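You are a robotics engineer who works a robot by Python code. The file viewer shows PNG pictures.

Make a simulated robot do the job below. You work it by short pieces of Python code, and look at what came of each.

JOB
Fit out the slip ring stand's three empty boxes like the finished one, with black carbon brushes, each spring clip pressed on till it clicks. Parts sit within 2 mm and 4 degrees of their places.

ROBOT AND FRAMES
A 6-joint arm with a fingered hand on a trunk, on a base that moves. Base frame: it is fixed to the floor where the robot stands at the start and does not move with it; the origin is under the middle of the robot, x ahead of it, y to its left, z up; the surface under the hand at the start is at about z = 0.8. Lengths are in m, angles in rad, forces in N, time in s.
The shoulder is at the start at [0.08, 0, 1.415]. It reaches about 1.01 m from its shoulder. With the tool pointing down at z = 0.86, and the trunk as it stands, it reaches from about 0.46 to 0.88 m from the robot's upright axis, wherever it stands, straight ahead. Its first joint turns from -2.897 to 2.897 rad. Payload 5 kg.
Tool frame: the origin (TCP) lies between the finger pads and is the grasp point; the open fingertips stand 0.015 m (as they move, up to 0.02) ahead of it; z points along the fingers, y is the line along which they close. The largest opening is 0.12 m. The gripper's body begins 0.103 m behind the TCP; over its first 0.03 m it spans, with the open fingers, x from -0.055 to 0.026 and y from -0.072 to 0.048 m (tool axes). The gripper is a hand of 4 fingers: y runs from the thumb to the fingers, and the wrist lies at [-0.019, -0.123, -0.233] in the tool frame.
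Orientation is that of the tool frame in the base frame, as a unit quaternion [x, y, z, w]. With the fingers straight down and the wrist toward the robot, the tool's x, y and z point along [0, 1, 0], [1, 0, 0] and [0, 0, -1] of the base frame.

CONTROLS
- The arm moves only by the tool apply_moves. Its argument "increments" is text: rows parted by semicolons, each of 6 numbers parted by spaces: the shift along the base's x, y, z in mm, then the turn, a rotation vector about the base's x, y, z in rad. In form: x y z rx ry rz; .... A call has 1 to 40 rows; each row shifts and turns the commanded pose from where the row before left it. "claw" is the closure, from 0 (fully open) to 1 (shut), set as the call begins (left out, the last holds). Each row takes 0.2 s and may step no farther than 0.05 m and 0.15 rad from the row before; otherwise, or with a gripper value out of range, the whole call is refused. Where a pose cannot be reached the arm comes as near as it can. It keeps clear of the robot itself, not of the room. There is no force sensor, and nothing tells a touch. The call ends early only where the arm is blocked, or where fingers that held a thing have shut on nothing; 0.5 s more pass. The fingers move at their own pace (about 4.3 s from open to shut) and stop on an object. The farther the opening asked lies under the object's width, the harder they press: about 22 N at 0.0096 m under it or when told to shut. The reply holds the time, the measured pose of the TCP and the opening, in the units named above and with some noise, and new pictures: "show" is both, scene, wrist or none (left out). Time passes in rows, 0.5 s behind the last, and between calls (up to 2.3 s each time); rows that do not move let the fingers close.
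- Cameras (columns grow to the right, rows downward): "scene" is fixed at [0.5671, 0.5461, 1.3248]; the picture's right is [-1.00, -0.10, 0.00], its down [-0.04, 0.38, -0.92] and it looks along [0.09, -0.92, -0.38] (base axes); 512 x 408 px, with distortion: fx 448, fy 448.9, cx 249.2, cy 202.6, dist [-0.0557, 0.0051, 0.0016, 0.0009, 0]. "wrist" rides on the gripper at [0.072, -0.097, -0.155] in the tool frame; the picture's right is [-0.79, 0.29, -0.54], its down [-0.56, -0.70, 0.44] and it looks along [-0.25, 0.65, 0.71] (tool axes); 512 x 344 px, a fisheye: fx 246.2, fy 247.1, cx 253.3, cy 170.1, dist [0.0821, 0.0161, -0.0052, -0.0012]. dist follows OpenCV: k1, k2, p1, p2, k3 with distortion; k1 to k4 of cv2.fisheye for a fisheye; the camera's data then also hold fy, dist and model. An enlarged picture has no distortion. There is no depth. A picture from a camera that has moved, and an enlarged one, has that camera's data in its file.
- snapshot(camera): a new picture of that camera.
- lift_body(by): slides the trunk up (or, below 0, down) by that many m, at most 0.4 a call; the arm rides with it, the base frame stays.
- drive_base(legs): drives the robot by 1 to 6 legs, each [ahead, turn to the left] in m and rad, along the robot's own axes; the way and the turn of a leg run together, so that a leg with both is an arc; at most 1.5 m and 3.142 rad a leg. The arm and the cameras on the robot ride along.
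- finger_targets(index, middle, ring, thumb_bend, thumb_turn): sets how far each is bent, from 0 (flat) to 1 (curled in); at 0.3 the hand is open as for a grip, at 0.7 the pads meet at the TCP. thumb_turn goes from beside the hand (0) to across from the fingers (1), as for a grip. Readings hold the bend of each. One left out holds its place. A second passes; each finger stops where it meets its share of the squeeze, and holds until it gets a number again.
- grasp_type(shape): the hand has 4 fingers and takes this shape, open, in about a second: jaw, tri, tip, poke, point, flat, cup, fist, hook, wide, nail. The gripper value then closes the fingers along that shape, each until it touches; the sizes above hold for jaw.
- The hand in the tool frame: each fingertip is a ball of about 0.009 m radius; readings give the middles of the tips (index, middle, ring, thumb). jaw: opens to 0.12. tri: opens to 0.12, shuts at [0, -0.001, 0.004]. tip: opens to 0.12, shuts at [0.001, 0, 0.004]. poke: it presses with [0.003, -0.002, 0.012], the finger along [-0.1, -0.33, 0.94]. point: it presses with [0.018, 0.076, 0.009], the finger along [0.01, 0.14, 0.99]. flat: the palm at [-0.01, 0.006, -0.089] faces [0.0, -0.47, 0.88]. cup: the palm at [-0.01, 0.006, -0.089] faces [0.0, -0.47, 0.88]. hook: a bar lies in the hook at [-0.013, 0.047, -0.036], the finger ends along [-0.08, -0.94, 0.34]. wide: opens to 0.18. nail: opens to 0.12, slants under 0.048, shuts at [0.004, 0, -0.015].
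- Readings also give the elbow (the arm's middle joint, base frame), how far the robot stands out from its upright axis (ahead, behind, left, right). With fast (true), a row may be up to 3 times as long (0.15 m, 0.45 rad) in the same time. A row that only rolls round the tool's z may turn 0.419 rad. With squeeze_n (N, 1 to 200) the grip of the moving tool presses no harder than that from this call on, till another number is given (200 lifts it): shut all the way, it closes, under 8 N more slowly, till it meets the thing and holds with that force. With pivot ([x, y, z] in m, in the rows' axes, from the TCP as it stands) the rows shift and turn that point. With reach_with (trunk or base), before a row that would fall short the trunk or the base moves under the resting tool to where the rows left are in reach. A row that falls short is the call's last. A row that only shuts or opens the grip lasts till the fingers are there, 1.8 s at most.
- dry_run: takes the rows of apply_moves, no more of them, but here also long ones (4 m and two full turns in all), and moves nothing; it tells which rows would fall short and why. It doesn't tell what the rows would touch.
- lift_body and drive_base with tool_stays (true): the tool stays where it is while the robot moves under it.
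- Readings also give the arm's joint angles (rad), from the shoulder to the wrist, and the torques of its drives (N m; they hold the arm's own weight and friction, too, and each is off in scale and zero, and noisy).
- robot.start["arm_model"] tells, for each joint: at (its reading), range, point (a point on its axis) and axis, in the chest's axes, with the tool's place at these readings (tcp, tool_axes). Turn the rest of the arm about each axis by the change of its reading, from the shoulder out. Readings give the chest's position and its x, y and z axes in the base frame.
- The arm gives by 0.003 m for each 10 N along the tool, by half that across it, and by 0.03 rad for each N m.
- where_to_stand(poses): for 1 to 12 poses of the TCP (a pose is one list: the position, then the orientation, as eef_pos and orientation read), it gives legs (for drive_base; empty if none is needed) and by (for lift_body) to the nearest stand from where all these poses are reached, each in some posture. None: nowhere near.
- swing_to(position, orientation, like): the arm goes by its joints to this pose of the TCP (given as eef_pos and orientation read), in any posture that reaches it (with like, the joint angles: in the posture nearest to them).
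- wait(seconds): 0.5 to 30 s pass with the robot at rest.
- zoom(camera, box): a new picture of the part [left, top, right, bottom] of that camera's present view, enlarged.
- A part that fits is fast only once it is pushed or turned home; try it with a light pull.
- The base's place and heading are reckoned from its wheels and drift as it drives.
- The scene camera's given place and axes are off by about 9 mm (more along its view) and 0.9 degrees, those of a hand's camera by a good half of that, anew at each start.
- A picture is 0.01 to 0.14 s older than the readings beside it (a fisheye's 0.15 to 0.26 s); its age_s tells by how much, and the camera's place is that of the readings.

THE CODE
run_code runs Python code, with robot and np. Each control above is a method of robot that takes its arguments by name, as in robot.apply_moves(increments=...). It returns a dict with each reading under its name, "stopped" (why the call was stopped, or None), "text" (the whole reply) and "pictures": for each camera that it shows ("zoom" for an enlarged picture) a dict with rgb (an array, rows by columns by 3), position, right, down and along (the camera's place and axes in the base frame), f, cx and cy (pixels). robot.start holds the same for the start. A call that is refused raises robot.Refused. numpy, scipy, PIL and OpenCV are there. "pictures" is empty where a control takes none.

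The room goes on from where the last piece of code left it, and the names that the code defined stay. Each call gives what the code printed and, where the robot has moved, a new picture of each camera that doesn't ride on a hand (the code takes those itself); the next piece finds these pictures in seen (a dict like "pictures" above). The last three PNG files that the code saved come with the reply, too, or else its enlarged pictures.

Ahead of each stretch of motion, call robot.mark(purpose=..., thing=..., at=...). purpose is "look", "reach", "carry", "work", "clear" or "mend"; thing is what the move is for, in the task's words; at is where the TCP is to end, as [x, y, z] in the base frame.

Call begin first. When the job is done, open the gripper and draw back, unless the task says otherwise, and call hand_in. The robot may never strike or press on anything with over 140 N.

Request:
begin()

```text
The code runs in /workdir/runs/start0.
t: 0.0
eef_pos: [0.6946, -0.1697, 1.1756]
orientation: [0.707, 0.707, 0.0, 0.0]
width: 0.1195
shape: jaw
bend: [0.3, 0.3, 0.3, 0.3, 0.97]
fingertips: [[0.0073, 0.0678, 0.004], [-0.0142, 0.0693, 0.0044], [-0.0363, 0.0699, 0.0], [0.0003, -0.0694, 0.0023]]
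joint angles: [0.367, 0.757, 0.0, 1.805, 0.232, -1.939, -0.211]
joint torques: [-0.06, 27.32, -1.63, 4.66, 0.21, 1.43, -0.11]
elbow: [0.3674, -0.1114, 1.1469]
trunk travel left (down, up): [-0.694, 0.146]
robot x, y, heading: [-0.0015, 0.0036, 0.003]
stands out: [0.786, 0.296, 0.338, 0.338]
chest position: [0.0004, -0.0004, 1.4153]
chest axes: [[1.0, 0.0, -0.0001], [0.0, 1.0, 0.0001], [0.0001, -0.0001, 1.0]]
at 0 s; pictures: scene
```

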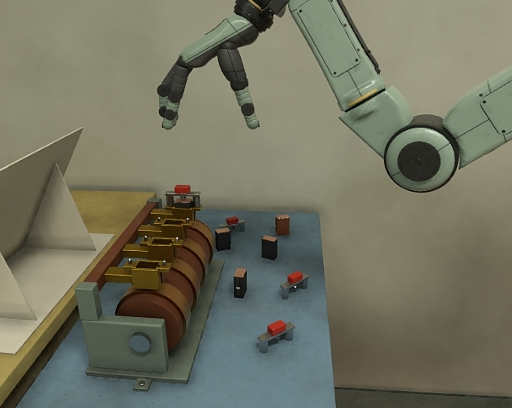

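```python
import pickle
print({k:(v if k!='pictures' else list(v.keys())) for k,v in robot.start.items()})
from PIL import Image
def save(p,name,scale=1):
    im=Image.fromarray(np.asarray(p['rgb']).astype('uint8'))
    if scale!=1: im=im.resize((int(im.width*scale),int(im.height*scale)),Image.LANCZOS)
    im.save(name)
z1=robot.zoom(camera='scene',box=[70,170,330,400])
print(z1['text']); p=z1['pictures']['zoom']; print({k:v for k,v in p.items() if k!='rgb'},p['rgb'].shape)
save(p,'a.png')
w=robot.snapshot(camera='wrist');p=w['pictures']['wrist']; print({k:v for k,v in p.items() if k!='rgb'},p['rgb'].shape)
save(p,'b.png',2)
```

```text
{'stopped': None, 'text': 't: 0.0\neef_pos: [0.6946, -0.1697, 1.1756]\norientation: [0.707, 0.707, 0.0, 0.0]\nwidth: 0.1195\nshape: jaw\nbend: [0.3, 0.3, 0.3, 0.3, 0.97]\nfingertips: [[0.0073, 0.0678, 0.004], [-0.0142, 0.0693, 0.0044], [-0.0363, 0.0699, 0.0], [0.0003, -0.0694, 0.0023]]\njoint angles: [0.367, 0.757, 0.0, 1.805, 0.232, -1.939, -0.211]\njoint torques: [-0.06, 27.32, -1.63, 4.66, 0.21, 1.43, -0.11]\nelbow: [0.3674, -0.1114, 1.1469]\ntrunk travel left (down, up): [-0.694, 0.146]\nrobot x, y, heading: [-0.0015, 0.0036, 0.003]\nstands out: [0.786, 0.296, 0.338, 0.338]\nchest position: [0.0004, -0.0004, 1.4153]\nchest axes: [[1.0, 0.0, -0.0001], [0.0, 1.0, 0.0001], [0.0001, -0.0001, 1.0]]', 't': 0.0, 'eef_pos': [0.6946, -0.1697, 1.1756], 'orientation': [0.707, 0.707, 0.0, 0.0], 'width': 0.1195, 'shape': 'jaw', 'bend': [0.3, 0.3, 0.3, 0.3, 0.97], 'fingertips': [[0.0073, 0.0678, 0.004], [-0.0142, 0.0693, 0.0044], [-0.0363, 0.0699, 0.0], [0.0003, -0.0694, 0.0023]], 'joint angles': [0.367, 0.757, 0.0, 1.805, 0.232, -1.939, -0.211], 'joint torques': [-0.06, 27.32, -1.63, 4.66, 0.21, 1.43, -0.11], 'elbow': [0.3674, -0.1114, 1.1469], 'trunk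 travel left (down, up)': [-0.694, 0.146], 'robot x, y, heading': [-0.0015, 0.0036, 0.003], 'stands out': [0.786, 0.296, 0.338, 0.338], 'chest position': [0.0004, -0.0004, 1.4153], 'chest axes': [[1.0, 0.0, -0.0001], [0.0, 1.0, 0.0001], [0.0001, -0.0001, 1.0]], 'pictures': ['scene', 'wrist'], 'arm_model': {'at': [0.36634, 0.75747, 0.0, 1.80502, 0.233, -1.93993, -0.21188], 'range': [[-2.86234, 2.86234], [-1.15192, 2.16421], [0.0, 0.0], [0.03491, 2.56563], [-2.86234, 2.86234], [-2.00713, 2.00713], [-3.00197, 3.00197]], 'point': [[0.0798, 0.0001, 0.1051], [0.0799, 0.0001, 0.0001], [0.1582, -0.03, -0.0887], [0.3673, -0.1102, -0.2691], [0.4531, -0.1431, -0.1993], [0.5712, -0.1884, -0.0058], [0.6133, -0.1884, -0.0617]], 'axis': [[0.0001, -0.0001, -1.0], [-0.3581, -0.9337, 0.0], [0.0, 0.0, 0.0], [-0.3581, -0.9337, 0.0], [0.5109, -0.196, 0.837], [-0.168, -0.9777, -0.1263], [0.6019, -0.0003, -0.7986]], 'slides': [False, False, False, False, False, False, False], 'tcp': [0.6942, -0.169, -0.2388], 'tool_axes': [[0.0001, 1.0, -0.0002], [1.0, -0.0001, 0.0001], [0.0001, -0.0002, -1.0]]}}
1.75 times; it has an f, cx and cy of its own
{'position': array([0.5671, 0.5461, 1.3248]), 'right': array([-0.9954, -0.0954,  0.    ]), 'down': array([-0.0364,  0.3794, -0.9245]), 'along': array([ 0.0882, -0.9203, -0.3812]), 'f': 785.6, 'cx': 344.6, 'cy': 57.7, 'age_s': 0.061} (410, 512, 3)
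{'position': array([ 0.5981, -0.0985,  1.3316]), 'right': array([ 0.289 , -0.7897,  0.5412]), 'down': array([-0.7005, -0.5597, -0.4427]), 'along': array([ 0.6526, -0.2512, -0.7149]), 'f': 246.2, 'cx': 253.3, 'cy': 170.1, 'fy': 247.1, 'dist': array([ 0.0821,  0.0161, -0.0052, -0.0012]), 'model': 'fisheye', 'age_s': 0.221} (344, 512, 3)
at 0 s; pictures: a.png, b.png
```

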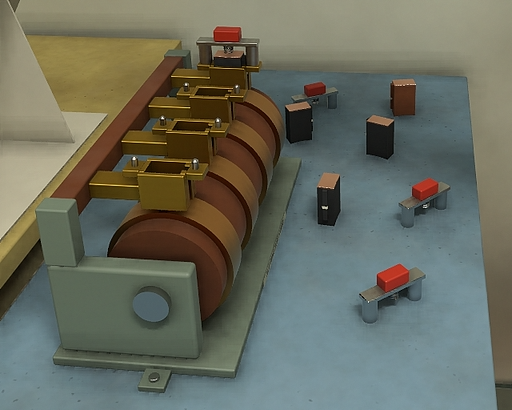

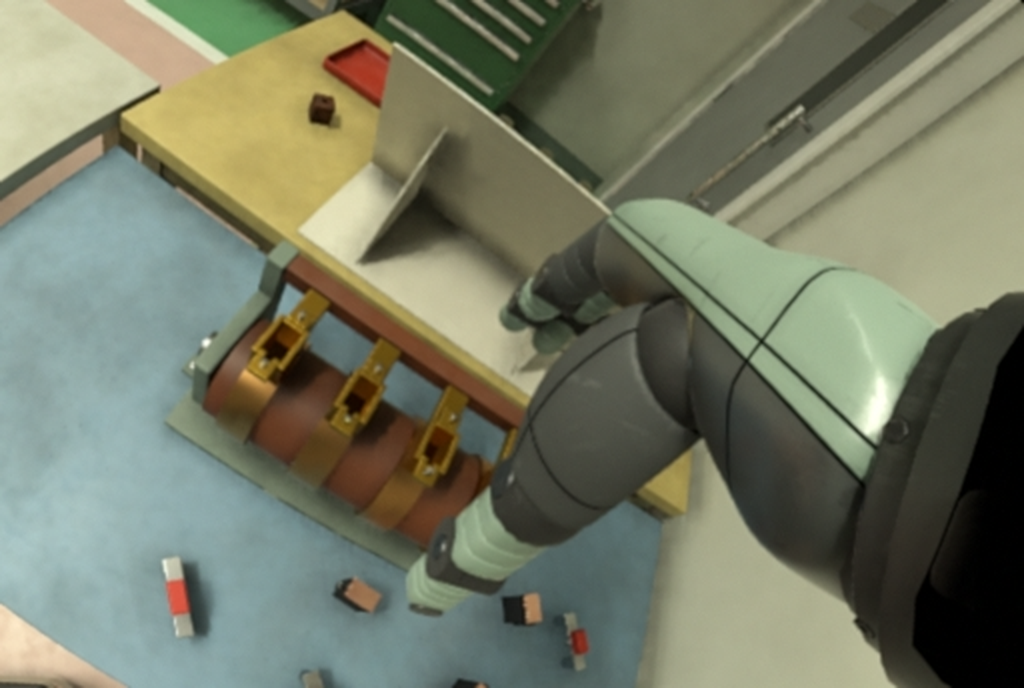

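```python
Z={}
def zm(name,cam,box,scale=2):
    r=robot.zoom(camera=cam,box=box); p=r['pictures']['zoom']; Z[name]=p; save(p,name+'.png',scale); print(name,r['text'],p['rgb'].shape,{k:v for k,v in p.items() if k!='rgb'}); return p
zm('fin','scene',[150,175,220,235])
zm('box1','scene',[105,225,195,297])
zm('parts','scene',[205,200,305,280])
```

```text
fin 6.82 times; it has an f, cx and cy of its own (410, 512, 3) {'position': array([0.5671, 0.5461, 1.3248]), 'right': array([-0.9954, -0.0954,  0.    ]), 'down': array([-0.0364,  0.3794, -0.9245]), 'along': array([ 0.0882, -0.9203, -0.3812]), 'f': 3055.7, 'cx': 695.1, 'cy': 188.5, 'age_s': 0.061}
box1 5.61 times; it has an f, cx and cy of its own (410, 512, 3) {'position': array([0.5671, 0.5461, 1.3248]), 'right': array([-0.9954, -0.0954,  0.    ]), 'down': array([-0.0364,  0.3794, -0.9245]), 'along': array([ 0.0882, -0.9203, -0.3812]), 'f': 2515.5, 'cx': 816.6, 'cy': -124.3, 'age_s': 0.061}
parts 5.11 times; it has an f, cx and cy of its own (410, 512, 3) {'position': array([0.5671, 0.5461, 1.3248]), 'right': array([-0.9954, -0.0954,  0.    ]), 'down': array([-0.0364,  0.3794, -0.9245]), 'along': array([ 0.0882, -0.9203, -0.3812]), 'f': 2289.2, 'cx': 226.4, 'cy': 13.9, 'age_s': 0.061}
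at 0 s; pictures: fin.png, box1.png, parts.png
```

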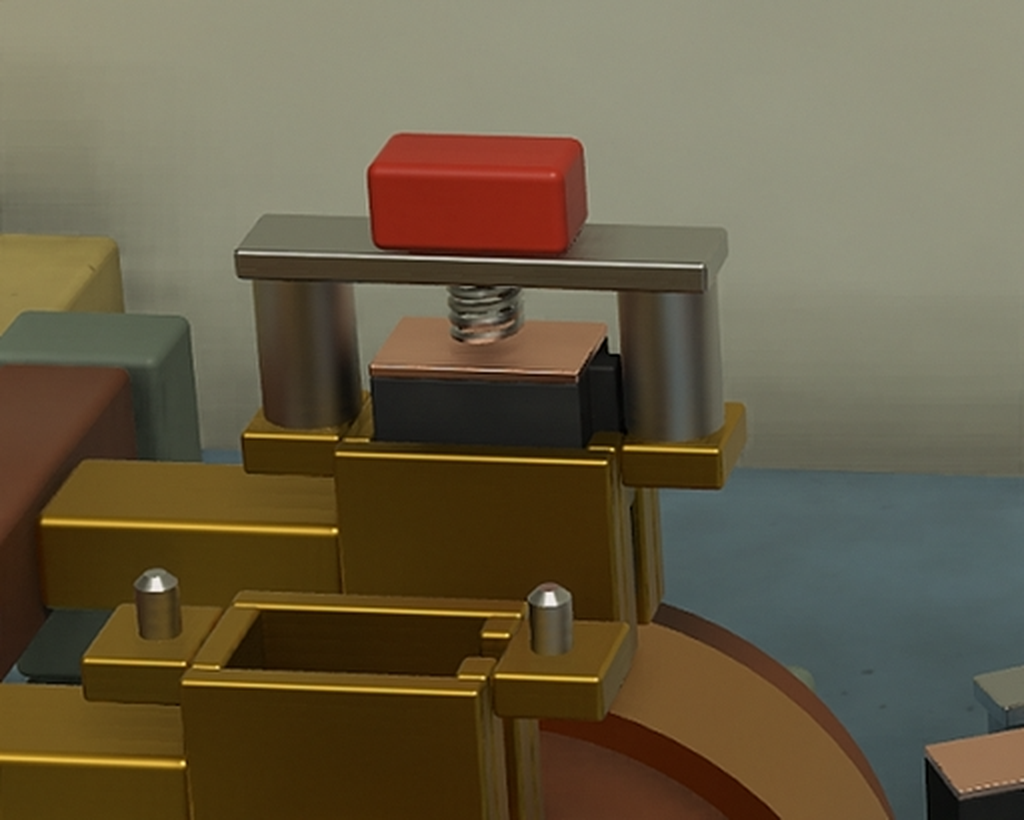

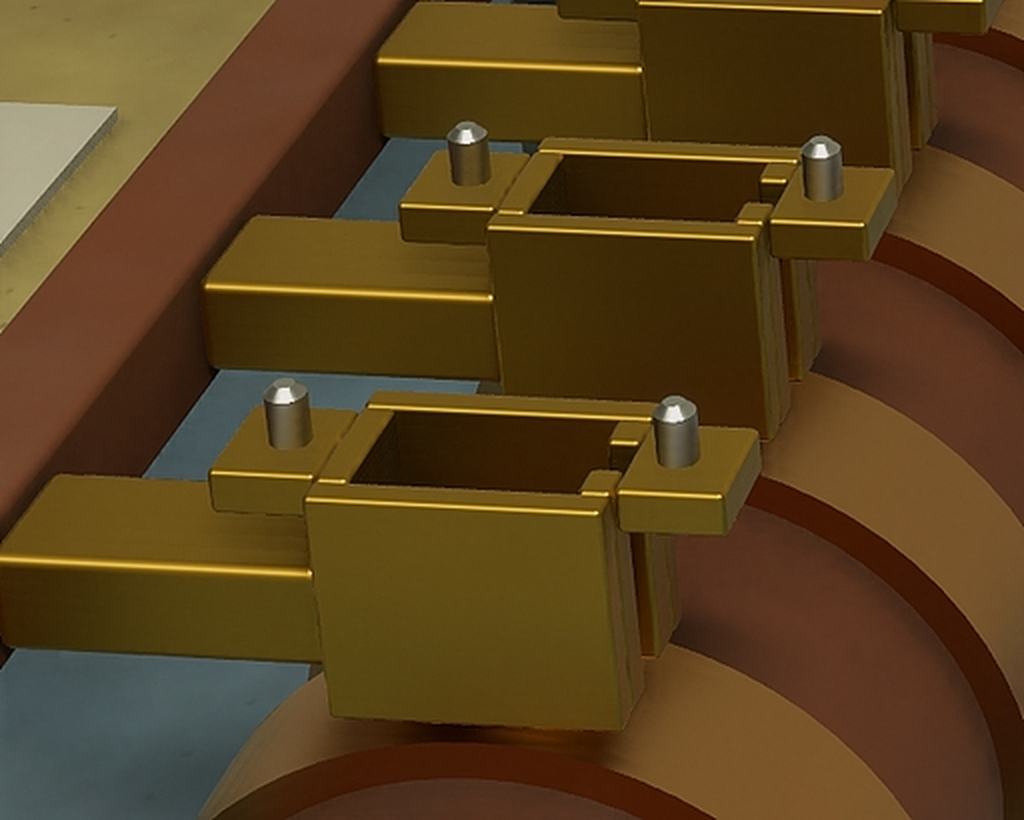

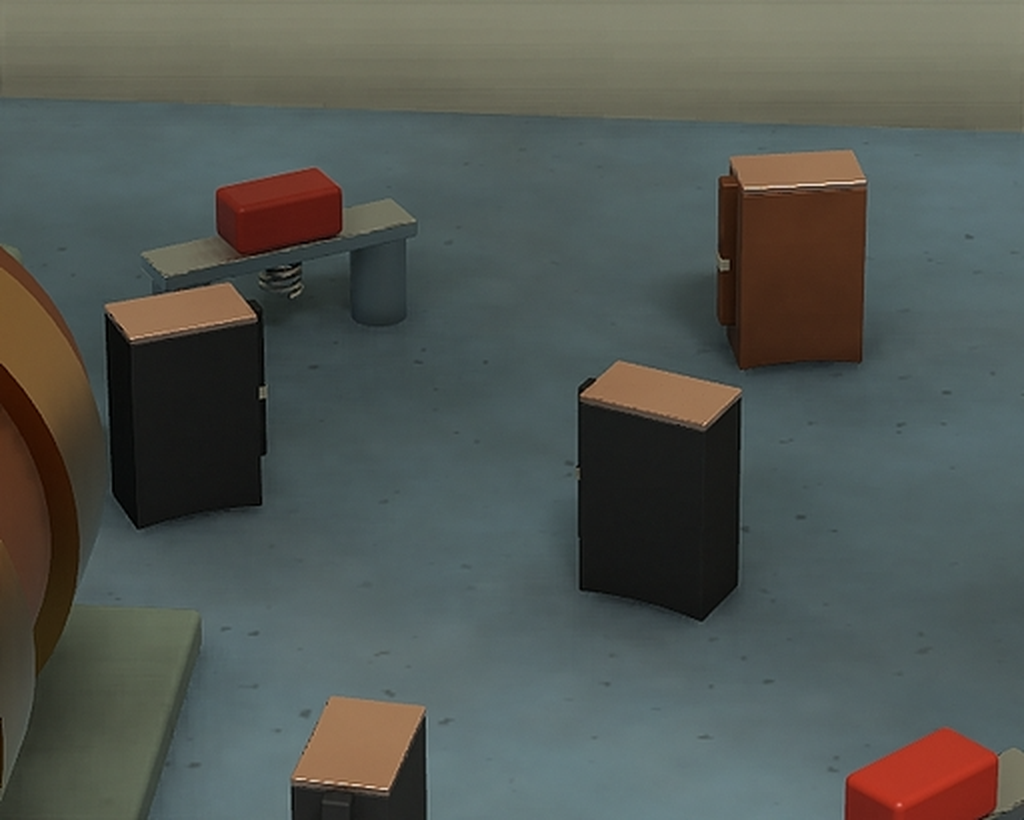

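```python
zm('bA','scene',[210,255,280,311])
zm('cB','scene',[262,258,332,314])
zm('cA','scene',[240,308,310,364])
```

```text
bA 7.29 times; it has an f, cx and cy of its own (410, 512, 3) {'position': array([0.5671, 0.5461, 1.3248]), 'right': array([-0.9954, -0.0954,  0.    ]), 'down': array([-0.0364,  0.3794, -0.9245]), 'along': array([ 0.0882, -0.9203, -0.3812]), 'f': 3264.7, 'cx': 286.9, 'cy': -381.1, 'age_s': 0.061}
cB 7.27 times; it has an f, cx and cy of its own (410, 512, 3) {'position': array([0.5671, 0.5461, 1.3248]), 'right': array([-0.9954, -0.0954,  0.    ]), 'down': array([-0.0364,  0.3794, -0.9245]), 'along': array([ 0.0882, -0.9203, -0.3812]), 'f': 3258.8, 'cx': -92.7, 'cy': -402.3, 'age_s': 0.061}
cA 7.23 times; it has an f, cx and cy of its own (410, 512, 3) {'position': array([0.5671, 0.5461, 1.3248]), 'right': array([-0.9954, -0.0954,  0.    ]), 'down': array([-0.0364,  0.3794, -0.9245]), 'along': array([ 0.0882, -0.9203, -0.3812]), 'f': 3239.2, 'cx': 68.3, 'cy': -762.1, 'age_s': 0.061}
at 0 s; pictures: bA.png, cB.png, cA.png
```

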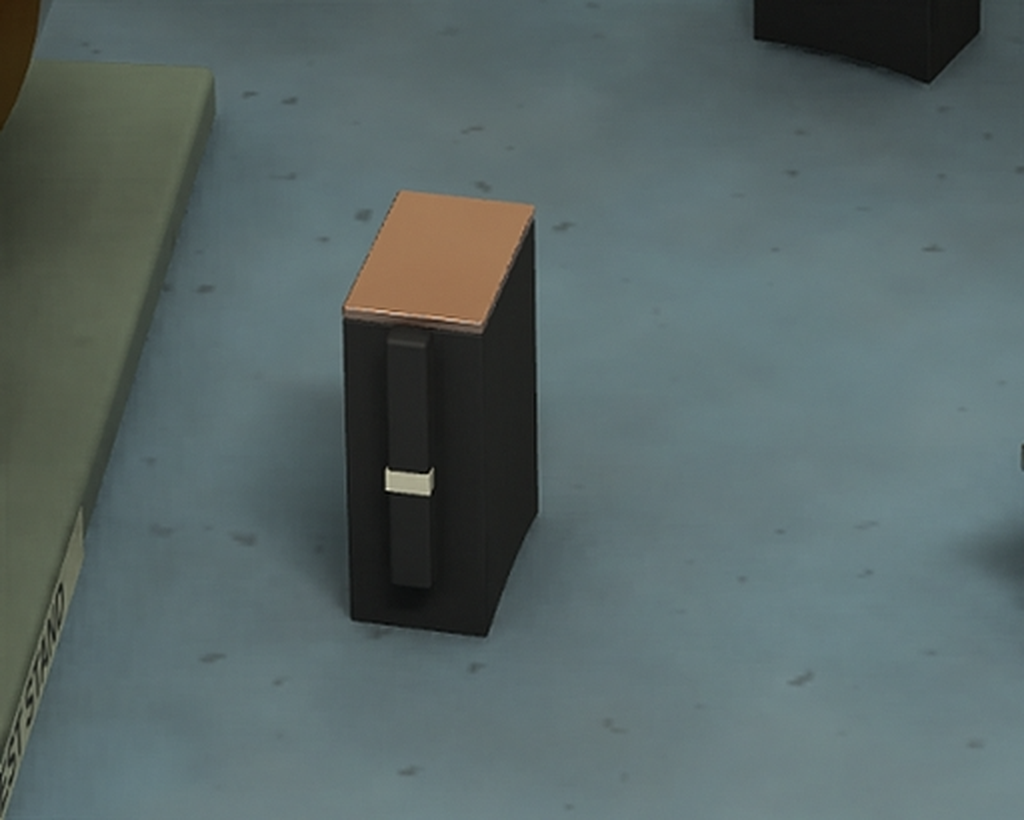

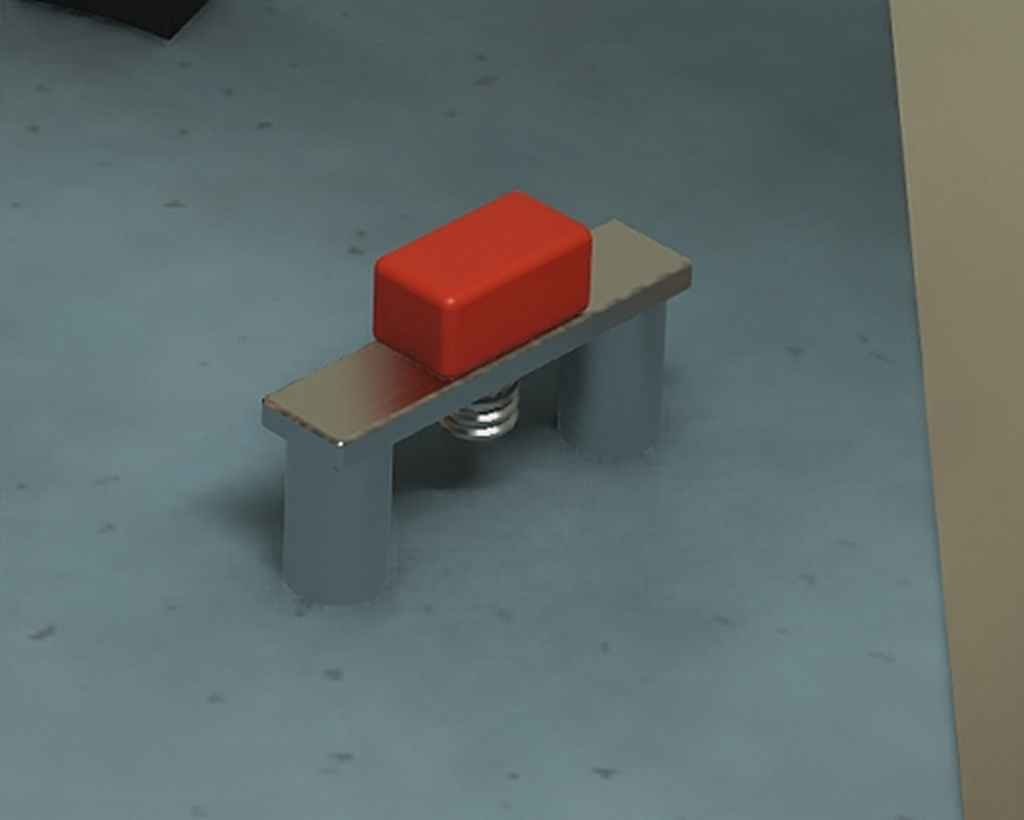

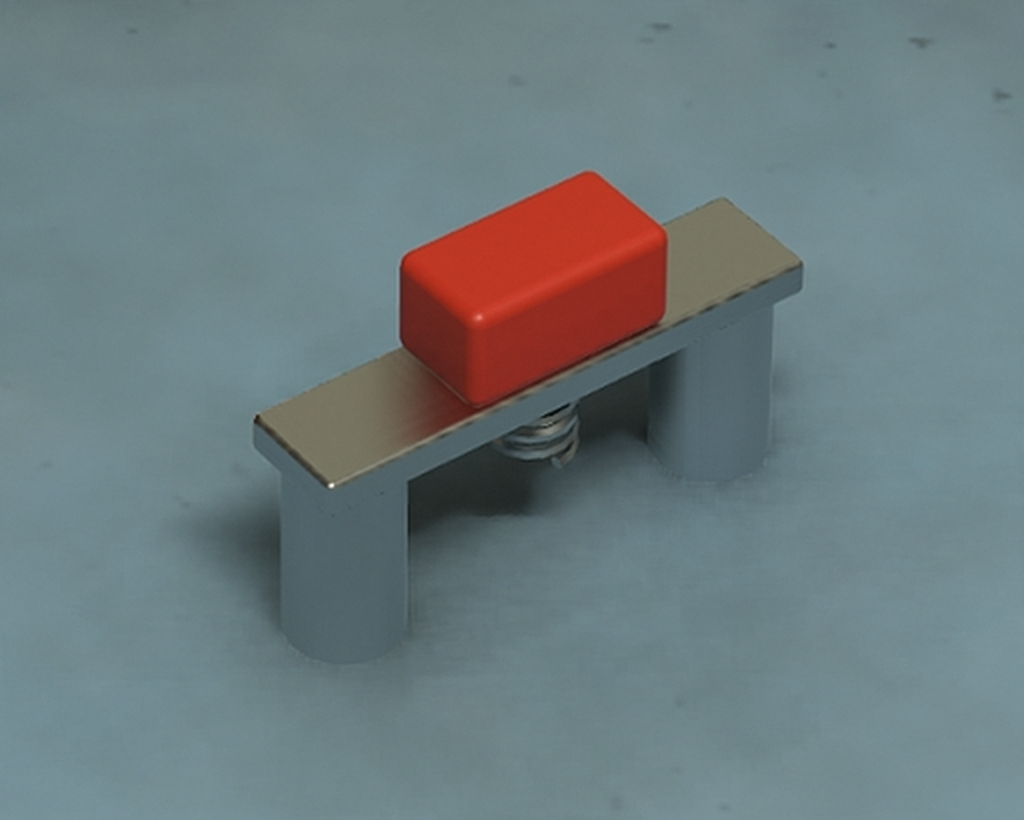

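```python
zm('w1','wrist',[110,130,270,250])
zm('w2','wrist',[60,255,200,344])
zm('w3','wrist',[200,270,320,344])
```

```text
w1 2.87 times; it has an f, cx and cy of its own (512, 512, 3) {'position': array([ 0.5981, -0.0985,  1.3316]), 'right': array([ 0.289 , -0.7897,  0.5412]), 'down': array([-0.7005, -0.5597, -0.4427]), 'along': array([ 0.6526, -0.2512, -0.7149]), 'f': 706.9, 'cx': 462.5, 'cy': 190.3, 'age_s': 0.221}
w2 2.41 times; it has an f, cx and cy of its own (512, 512, 3) {'position': array([ 0.5981, -0.0985,  1.3316]), 'right': array([ 0.289 , -0.7897,  0.5412]), 'down': array([-0.7005, -0.5597, -0.4427]), 'along': array([ 0.6526, -0.2512, -0.7149]), 'f': 593.9, 'cx': 645.8, 'cy': -140.1, 'age_s': 0.221}
w3 3.67 times; it has an f, cx and cy of its own (512, 512, 3) {'position': array([ 0.5981, -0.0985,  1.3316]), 'right': array([ 0.289 , -0.7897,  0.5412]), 'down': array([-0.7005, -0.5597, -0.4427]), 'along': array([ 0.6526, -0.2512, -0.7149]), 'f': 904.0, 'cx': 226.3, 'cy': -305.3, 'age_s': 0.221}
at 0 s; pictures: w1.png, w2.png, w3.png
```

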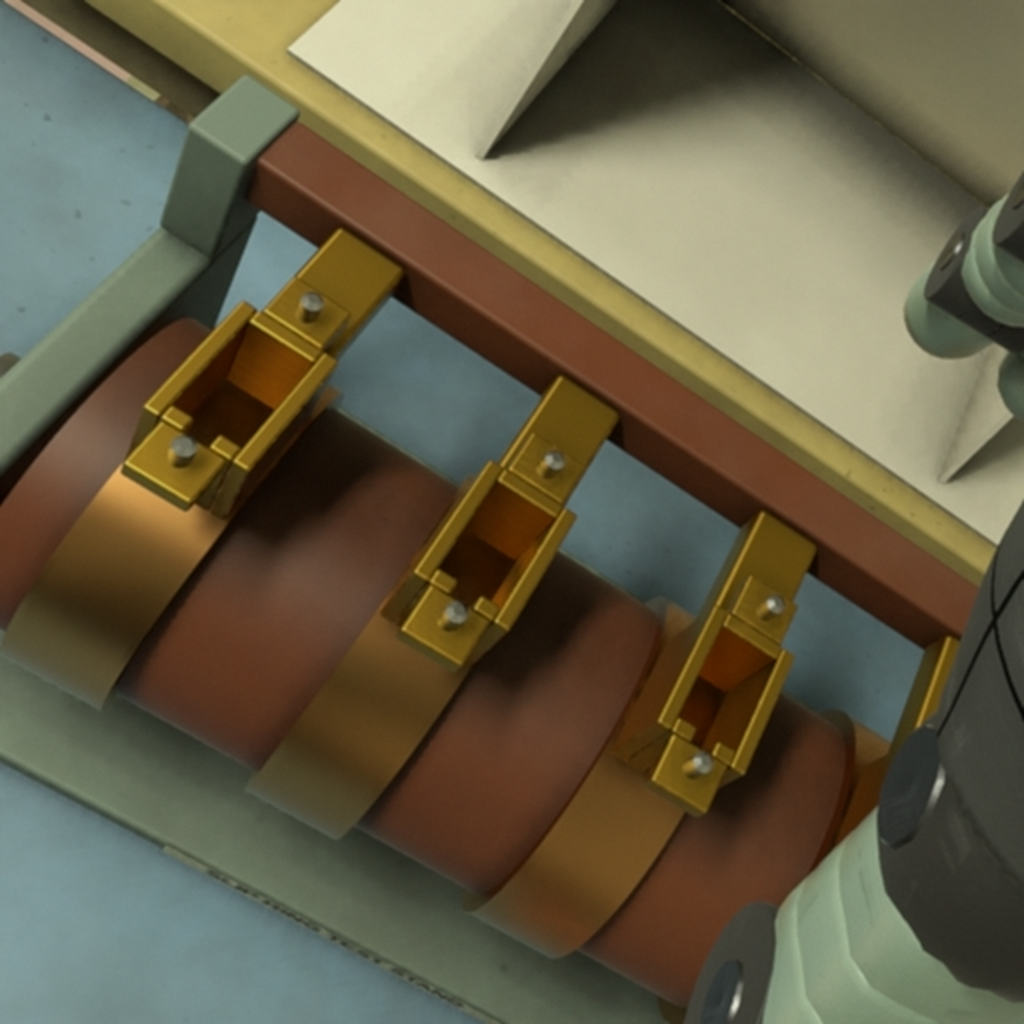

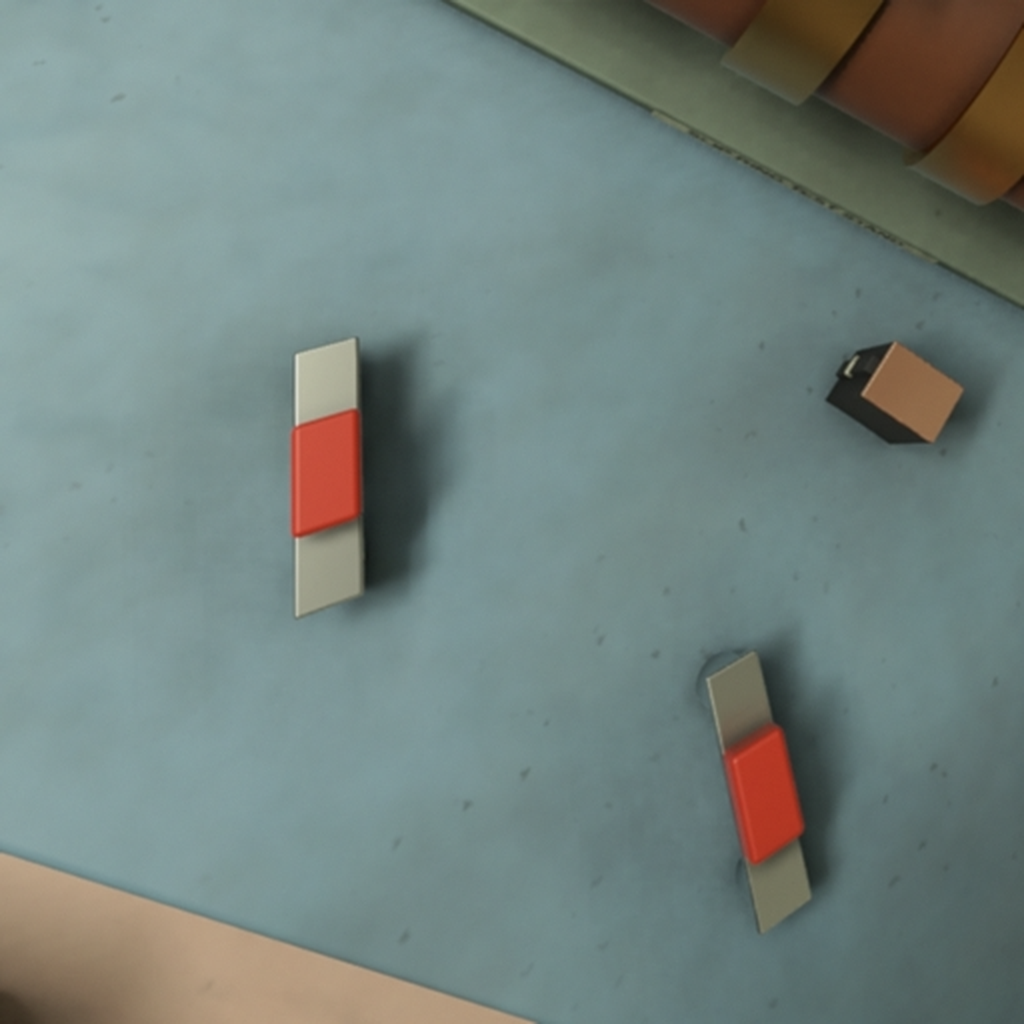

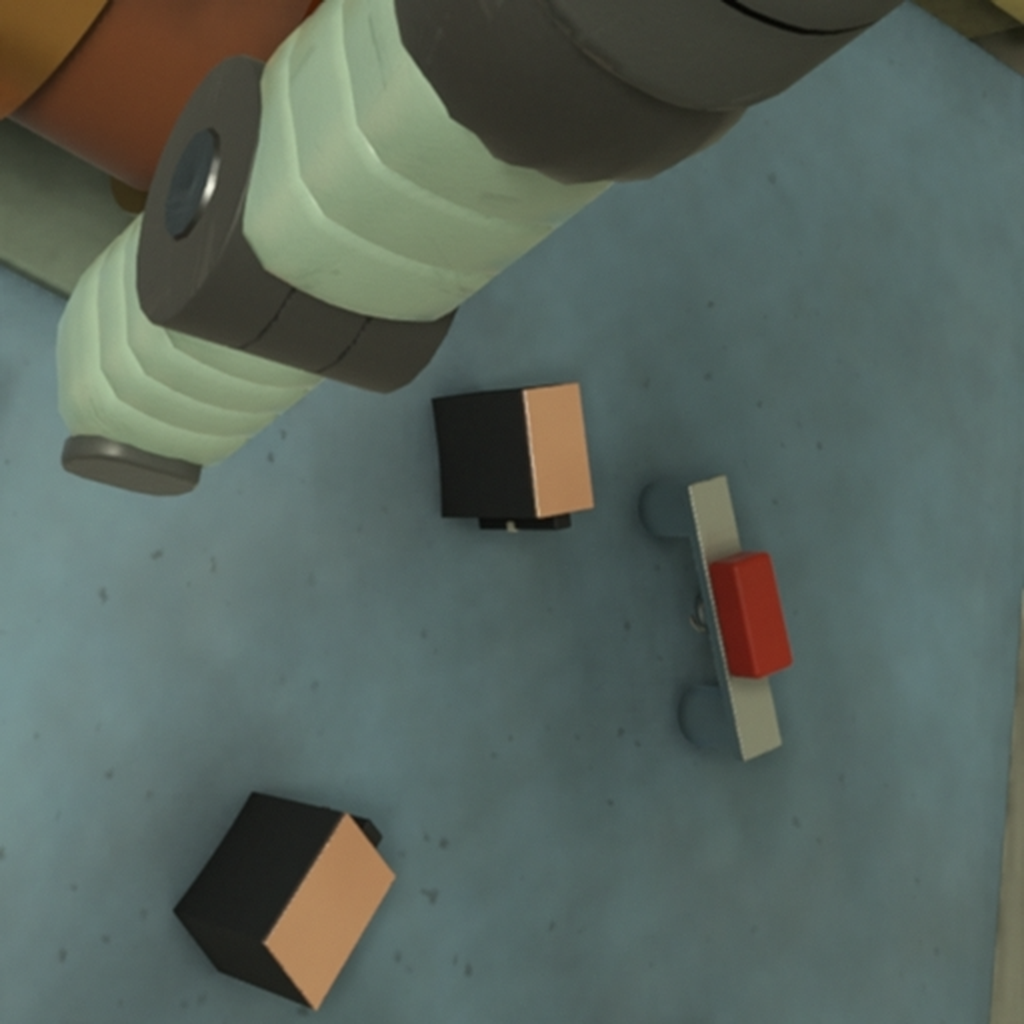

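```python
from scipy.spatial.transform import Rotation as Rot
from scipy.optimize import least_squares
np.set_printoptions(precision=4,suppress=True,linewidth=160)
def ray(p,uv,s=2):
    u=(uv[0]+0.5)/s-0.5; v=(uv[1]+0.5)/s-0.5
    d=p['along']+p['right']*(u-p['cx'])/p['f']+p['down']*(v-p['cy'])/p['f']
    return np.array(p['position']),d/np.linalg.norm(d)
def tri(rs):
    A=np.zeros((3,3));b=np.zeros(3)
    for o,d in rs:
        M=np.eye(3)-np.outer(d,d);A+=M;b+=M@o
    X=np.linalg.solve(A,b)
    return X,[np.linalg.norm(np.cross(X-o,d)) for o,d in rs]
obs={
'p1f':[('box1',(286,385)),('w1',(311,303))],'p1n':[('box1',(675,402)),('w1',(183,449))],
'p2f':[('box1',(467,127)),('w1',(554,461))],'p2n':[('box1',(821,141)),('w1',(455,614))],
'p3f':[('fin',(156,574)),('w1',(773,606))],'p3n':[('fin',(550,589)),('w1',(701,763))],
'A1':[('bA',(343,306)),('w2',(895,342))],'A2':[('bA',(483,320)),('w2',(862,395))],'A3':[('bA',(535,205)),('w2',(932,443))],'A4':[('bA',(400,190)),('w2',(964,389))],
'B1':[('parts',(580,396)),('w3',(347,813))],'B2':[('parts',(706,425)),('w3',(265,942))],'B3':[('parts',(742,389)),('w3',(316,1008))],'B4':[('parts',(619,361)),('w3',(395,877))],
'C1':[('parts',(131,337)),('w3',(523,390))],'C2':[('parts',(257,316)),('w3',(537,517))],'C3':[('parts',(230,283)),('w3',(593,507))],'C4':[('parts',(105,304)),('w3',(578,383))],
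'cA1':[('cA',(254,417)),('w2',(295,354))],'cA2':[('cA',(331,485)),('w2',(295,354))],
}
obs.pop('cA1');obs.pop('cA2')
obs.update({'a1':[('cA',(254,417)),('w2',(357,337))],'a2':[('cA',(331,485)),('w2',(295,354))],'a3':[('cA',(803,261)),('w2',(296,617))],'a4':[('cA',(723,197)),('w2',(363,592))],
'b1':[('cB',(263,399)),('w2',(755,652))],'b2':[('cB',(341,444)),('w2',(707,680))],'b3':[('cB',(692,262)),('w2',(761,934))],'b4':[('cB',(614,220)),('w2',(811,897))],
'c1':[('parts',(141,254)),('w3',(724,476))],'c2':[('parts',(163,278)),('w3',(688,486))],'c3':[('parts',(417,221)),('w3',(745,760))],'c4':[('parts',(391,199)),('w3',(781,743))]})
P={}
for k,v in obs.items():
    X,e=tri([ray(Z[n],uv) for n,uv in v]);P[k]=X;print(k,X,np.array(e)*1000)
for a,b in [('p1f','p1n'),('p2f','p2n'),('p3f','p3n'),('p1f','p2f'),('p2f','p3f'),('A1','A2'),('A2','A3'),('B1','B2'),('B2','B3'),('a1','a2'),('a2','a3'),('c2','c3')]: print(a,b,np.linalg.norm(P[a]-P[b])*1000)
```

```text
p1f [ 0.8151 -0.0512  0.9745] [1.0937 1.0937]
p1n [ 0.7597 -0.0509  0.975 ] [1.5253 1.5253]
p2f [ 0.8134 -0.1289  0.976 ] [1.0014 1.0014]
p2n [ 0.7581 -0.1281  0.9768] [1.5319 1.5319]
p3f [ 0.8113 -0.2054  0.9777] [0.6465 0.6465]
p3n [ 0.7566 -0.2047  0.9784] [1.5825 1.5825]
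A1 [ 0.6756 -0.2184  0.8492] [3.4538 3.4538]
A2 [ 0.6565 -0.216   0.8495] [3.8436 3.8436]
A3 [ 0.6524 -0.2464  0.8497] [3.8653 3.8653]
A4 [ 0.6717 -0.2492  0.8495] [3.6386 3.6386]
B1 [ 0.6311 -0.3814  0.8516] [3.9645 3.9645]
B2 [ 0.6025 -0.3695  0.8516] [4.4768 4.4768]
B3 [ 0.5951 -0.3868  0.8522] [4.5427 4.5427]
B4 [ 0.6234 -0.3985  0.8523] [4.0702 4.0702]
C1 [ 0.7358 -0.3994  0.8532] [2.9128 2.9128]
C2 [ 0.7085 -0.4139  0.8528] [3.1618 3.1618]
C3 [ 0.7173 -0.431   0.8529] [3.1377 3.1377]
C4 [ 0.7448 -0.4169  0.8529] [2.8146 2.8146]
a1 [ 0.6165 -0.0691  0.824 ] [4.2855 4.2855]
a2 [ 0.6068 -0.0578  0.8241] [4.3844 4.3844]
a3 [ 0.5531 -0.1025  0.8247] [4.9914 4.9914]
a4 [ 0.5629 -0.114   0.8248] [4.9231 4.9231]
b1 [ 0.5832 -0.2275  0.8263] [4.2745 4.2745]
b2 [ 0.5725 -0.2174  0.8262] [4.5789 4.5789]
b3 [ 0.524  -0.2673  0.8268] [5.1796 5.1796]
b4 [ 0.5348 -0.2774  0.8271] [5.0571 5.0571]
c1 [ 0.7484 -0.4906  0.8311] [2.6289 2.6289]
c2 [ 0.741  -0.4785  0.8305] [2.7183 2.7183]
c3 [ 0.6817 -0.5147  0.8321] [3.6647 3.6647]
c4 [ 0.6896 -0.5261  0.8328] [3.5655 3.5655]
p1f p1n 55.37885328531198
p2f p2n 55.35459290507614
p3f p3n 54.744350745435895
p1f p2f 77.70463219966332
p2f p3f 76.6109894524172
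A1 A2 19.29085945958757
A2 A3 30.651536473504127
B1 B2 30.98474348084608
B2 B3 18.785500423023223
a1 a2 14.87965802162506
a2 a3 69.8951152060346
c2 c3 69.40236721460636
at 0 s; pictures: none, as the robot has not moved
```

```python
am=robot.start['arm_model']
AT=np.array(am['at']);PT=np.array(am['point']);AX=np.array(am['axis']);RG=np.array(am['range'])
def fk(q):
    R=np.eye(3);t=np.zeros(3);pts=[]
    for i in range(7):
        pts.append(R@PT[i]+t)
        if i==2: continue
        Ri=Rot.from_rotvec(AX[i]/np.linalg.norm(AX[i])*(q[i]-AT[i])).as_matrix()
        t=R@(PT[i]-Ri@PT[i])+t; R=R@Ri
    return R@np.array(am['tcp'])+t, R@np.array(am['tool_axes']).T, pts
R0=np.array([[0,1,0],[1,0,0],[0,0,-1.]]).T
def Rpsi(deg): return Rot.from_euler('z',deg,degrees=True).as_matrix()@R0
idx=[0,1,3,4,5,6]
def ik(p,R,base=(0,0,0),h=1.4153,q0=None):
    Rb=Rot.from_euler('z',base[2]).as_matrix()
    pl=Rb.T@(np.array(p)-np.array([base[0],base[1],h]));Rl=Rb.T@R
    q0=AT if q0 is None else q0
    def f(x):
        q=np.zeros(7);q[idx]=x;a,b,_=fk(q)
        return np.r_[a-pl,0.3*Rot.from_matrix(b@Rl.T).as_rotvec()]
    s=least_squares(f,np.clip(q0[idx],RG[idx,0]+1e-4,RG[idx,1]-1e-4),bounds=(RG[idx,0],RG[idx,1]))
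    q=np.zeros(7);q[idx]=s.x
    return q,np.linalg.norm(s.fun)
poses={'A':((.664,-.232,.84),-7),'B':((.613,-.384,.84),67),'B2':((.613,-.384,.84),-113),'C':((.726,-.415,.84),-62),'C2':((.726,-.415,.84),118),
'a':((.585,-.086,.83),-50),'b':((.553,-.247,.83),-44),'c':((.715,-.502,.83),-59),
'1+':((.787,-.051,1.0),90),'1-':((.787,-.051,1.0),-90),'3+':((.784,-.205,1.0),90),'3-':((.784,-.205,1.0),-90)}
for base,h in [((0,0,0),1.4153),((0.1,0,0),1.35),((0.12,-0.05,-0.6),1.35)]:
    print(base,h)
    for k,(p,ps) in poses.items():
        q,e=ik(p,Rpsi(ps),base,h);print(' ',k,q,round(e,4))
import cv2
sc=robot.start['pictures']['scene']
def ray_full(p,uv):
    K=np.array([[p['f'],0,p['cx']],[0,p.get('fy',p['f']),p['cy']],[0,0,1]])
    pt=np.array([[uv]],float)
    n=(cv2.fisheye.undistortPoints(pt,K,np.array(p['dist'])) if p.get('model')=='fisheye' else cv2.undistortPoints(pt,K,np.array(p['dist'])))[0,0]
    d=p['along']+p['right']*n[0]+p['down']*n[1]
    return np.array(p['position']),d/np.linalg.norm(d)
def onz(r,z): o,d=r; return o+d*(z-o[2])/d[2]
for uv in [(334,400),(319,213),(200,210),(186,382),(224,262),(86,374)]: print(uv,onz(ray_full(sc,uv),0.8))
zm('hand','scene',[140,0,320,140])
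zm('tips','scene',[150,75,215,135])
zm('thumb','scene',[215,75,280,135])
```

```text
(0, 0, 0) 1.4153
  A [ 0.475   0.3498  0.      1.4127  0.2291 -1.1569 -0.3795] 0.0
  B [ 0.7854  1.0241  0.      0.2081  0.5909 -1.454  -2.0857] 0.03
  B2 [ 0.4373  0.6694  0.      0.8764 -0.6459 -1.5294  1.5572] 0.0
  C [ 0.5048  0.8159  0.      0.597  -0.4336 -0.8976  0.7607] 0.0
  C2 [ 0.619   1.1011  0.      0.2082  0.2748 -1.5685 -2.7148] 0.1495
  a [ 0.0107  0.0842  0.      1.7467 -0.4823 -1.3969  0.8404] 0.0
  b [ 0.442   0.0827  0.      1.7484 -0.2069 -1.2183  0.336 ] 0.0
  c [ 0.6341  0.9947  0.      0.2081 -0.4102 -0.6063  0.6627] 0.0197
  1+ [ 0.235   1.2361  0.      0.2081  0.6243 -1.5795 -1.8397] 0.0136
  1- [-0.1041  0.935   0.      0.8318 -0.6599 -1.7895  1.5342] 0.0
  3+ [ 0.4258  1.2504  0.      0.2081  0.5817 -1.6247 -2.0018] 0.0481
  3- [ 0.1194  0.9274  0.      0.8472 -0.6435 -1.6624  1.3532] 0.0
(0.1, 0, 0) 1.35
  A [ 0.5815  0.175   0.      1.8584  0.2722 -1.4441 -0.4114] 0.0
  B [ 0.8972  0.743   0.      0.9308  0.6054 -1.9464 -1.9173] 0.0
  B2 [ 0.5168  0.4167  0.      1.502  -0.6574 -1.7796  1.2681] 0.0
  C [ 0.5902  0.504   0.      1.3585 -0.3005 -1.2888  0.4904] 0.0
  C2 [ 0.6924  1.1485  0.      0.2081  0.2402 -1.7874 -2.7533] 0.0765
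  a [ 0.0141 -0.1154  0.      2.1635 -0.473  -1.5884  0.7375] 0.0
  b [ 0.5748 -0.0865  0.      2.1347 -0.1173 -1.4127  0.1735] 0.0
  c [ 0.7293  0.6228  0.      1.1228 -0.1984 -1.1295  0.3283] 0.0
  1+ [ 0.2687  0.8759  0.      1.0924  0.7317 -2.0071 -1.5065] 0.032
  1- [-0.1194  0.6761  0.      1.4702 -0.7756 -2.0071  1.2669] 0.0364
  3+ [ 0.4823  1.1185  0.      0.6193  0.6327 -2.0071 -1.8532] 0.0176
  3- [ 0.1396  0.703   0.      1.4962 -0.7086 -1.9843  1.0651] 0.0
(0.12, -0.05, -0.6) 1.35
  A [-0.2198  0.0602  0.      2.0041  0.1556 -1.4363 -0.2287] 0.0
  B [ 0.1994  0.5116  0.      1.3281  0.668  -2.0071 -1.721 ] 0.0093
  B2 [-0.2474  0.3067  0.      1.6721 -0.6945 -1.9219  1.353 ] 0.0
  C [-0.1572  0.3725  0.      1.572  -0.3722 -1.4121  0.5975] 0.0
  C2 [-0.001   1.1215  0.      0.2081  0.2961 -1.8327 -2.6549] 0.0325
  a [-0.889  -0.098   0.      2.1465 -0.5929 -1.726   0.9697] 0.0
  b [-0.305  -0.2013  0.      2.2425 -0.2796 -1.4549  0.4212] 0.0
  c [ 0.0067  0.4457  0.      1.4254 -0.261  -1.2788  0.422 ] 0.0
  1+ [-0.4737  0.7831  0.      1.2964  0.7482 -2.0071 -1.3259] 0.0207
  1- [-0.8748  0.6962  0.      1.3875 -0.7864 -2.0071  1.418 ] 0.0594
  3+ [-0.2437  0.9529  0.      0.9243  0.7061 -2.0071 -1.6345] 0.0406
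  3- [-0.6212  0.6532  0.      1.5372 -0.7634 -2.0071  1.1702] 0.0251
(334, 400) [0.4887 0.0358 0.8   ]
(319, 213) [ 0.4786 -0.6615  0.8   ]
(200, 210) [ 0.8279 -0.65    0.8   ]
(186, 382) [0.7171 0.0212 0.8   ]
(224, 262) [ 0.7124 -0.355   0.8   ]
(86, 374) [0.8813 0.022  0.8   ]
hand 2.80 times; it has an f, cx and cy of its own (410, 512, 3) {'position': array([0.5671, 0.5461, 1.3248]), 'right': array([-0.9954, -0.0954,  0.    ]), 'down': array([-0.0364,  0.3794, -0.9245]), 'along': array([ 0.0882, -0.9203, -0.3812]), 'f': 1254.2, 'cx': 311.2, 'cy': 580.5, 'age_s': 0.061}
tips 6.73 times; it has an f, cx and cy of its own (410, 512, 3) {'position': array([0.5671, 0.5461, 1.3248]), 'right': array([-0.9954, -0.0954,  0.    ]), 'down': array([-0.0364,  0.3794, -0.9245]), 'along': array([ 0.0882, -0.9203, -0.3812]), 'f': 3013.0, 'cx': 707.8, 'cy': 864.3, 'age_s': 0.061}
thumb 6.76 times; it has an f, cx and cy of its own (410, 512, 3) {'position': array([0.5671, 0.5461, 1.3248]), 'right': array([-0.9954, -0.0954,  0.    ]), 'down': array([-0.0364,  0.3794, -0.9245]), 'along': array([ 0.0882, -0.9203, -0.3812]), 'f': 3029.9, 'cx': 267.7, 'cy': 866.9, 'age_s': 0.061}
at 0 s; pictures: hand.png, tips.png, thumb.png
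```

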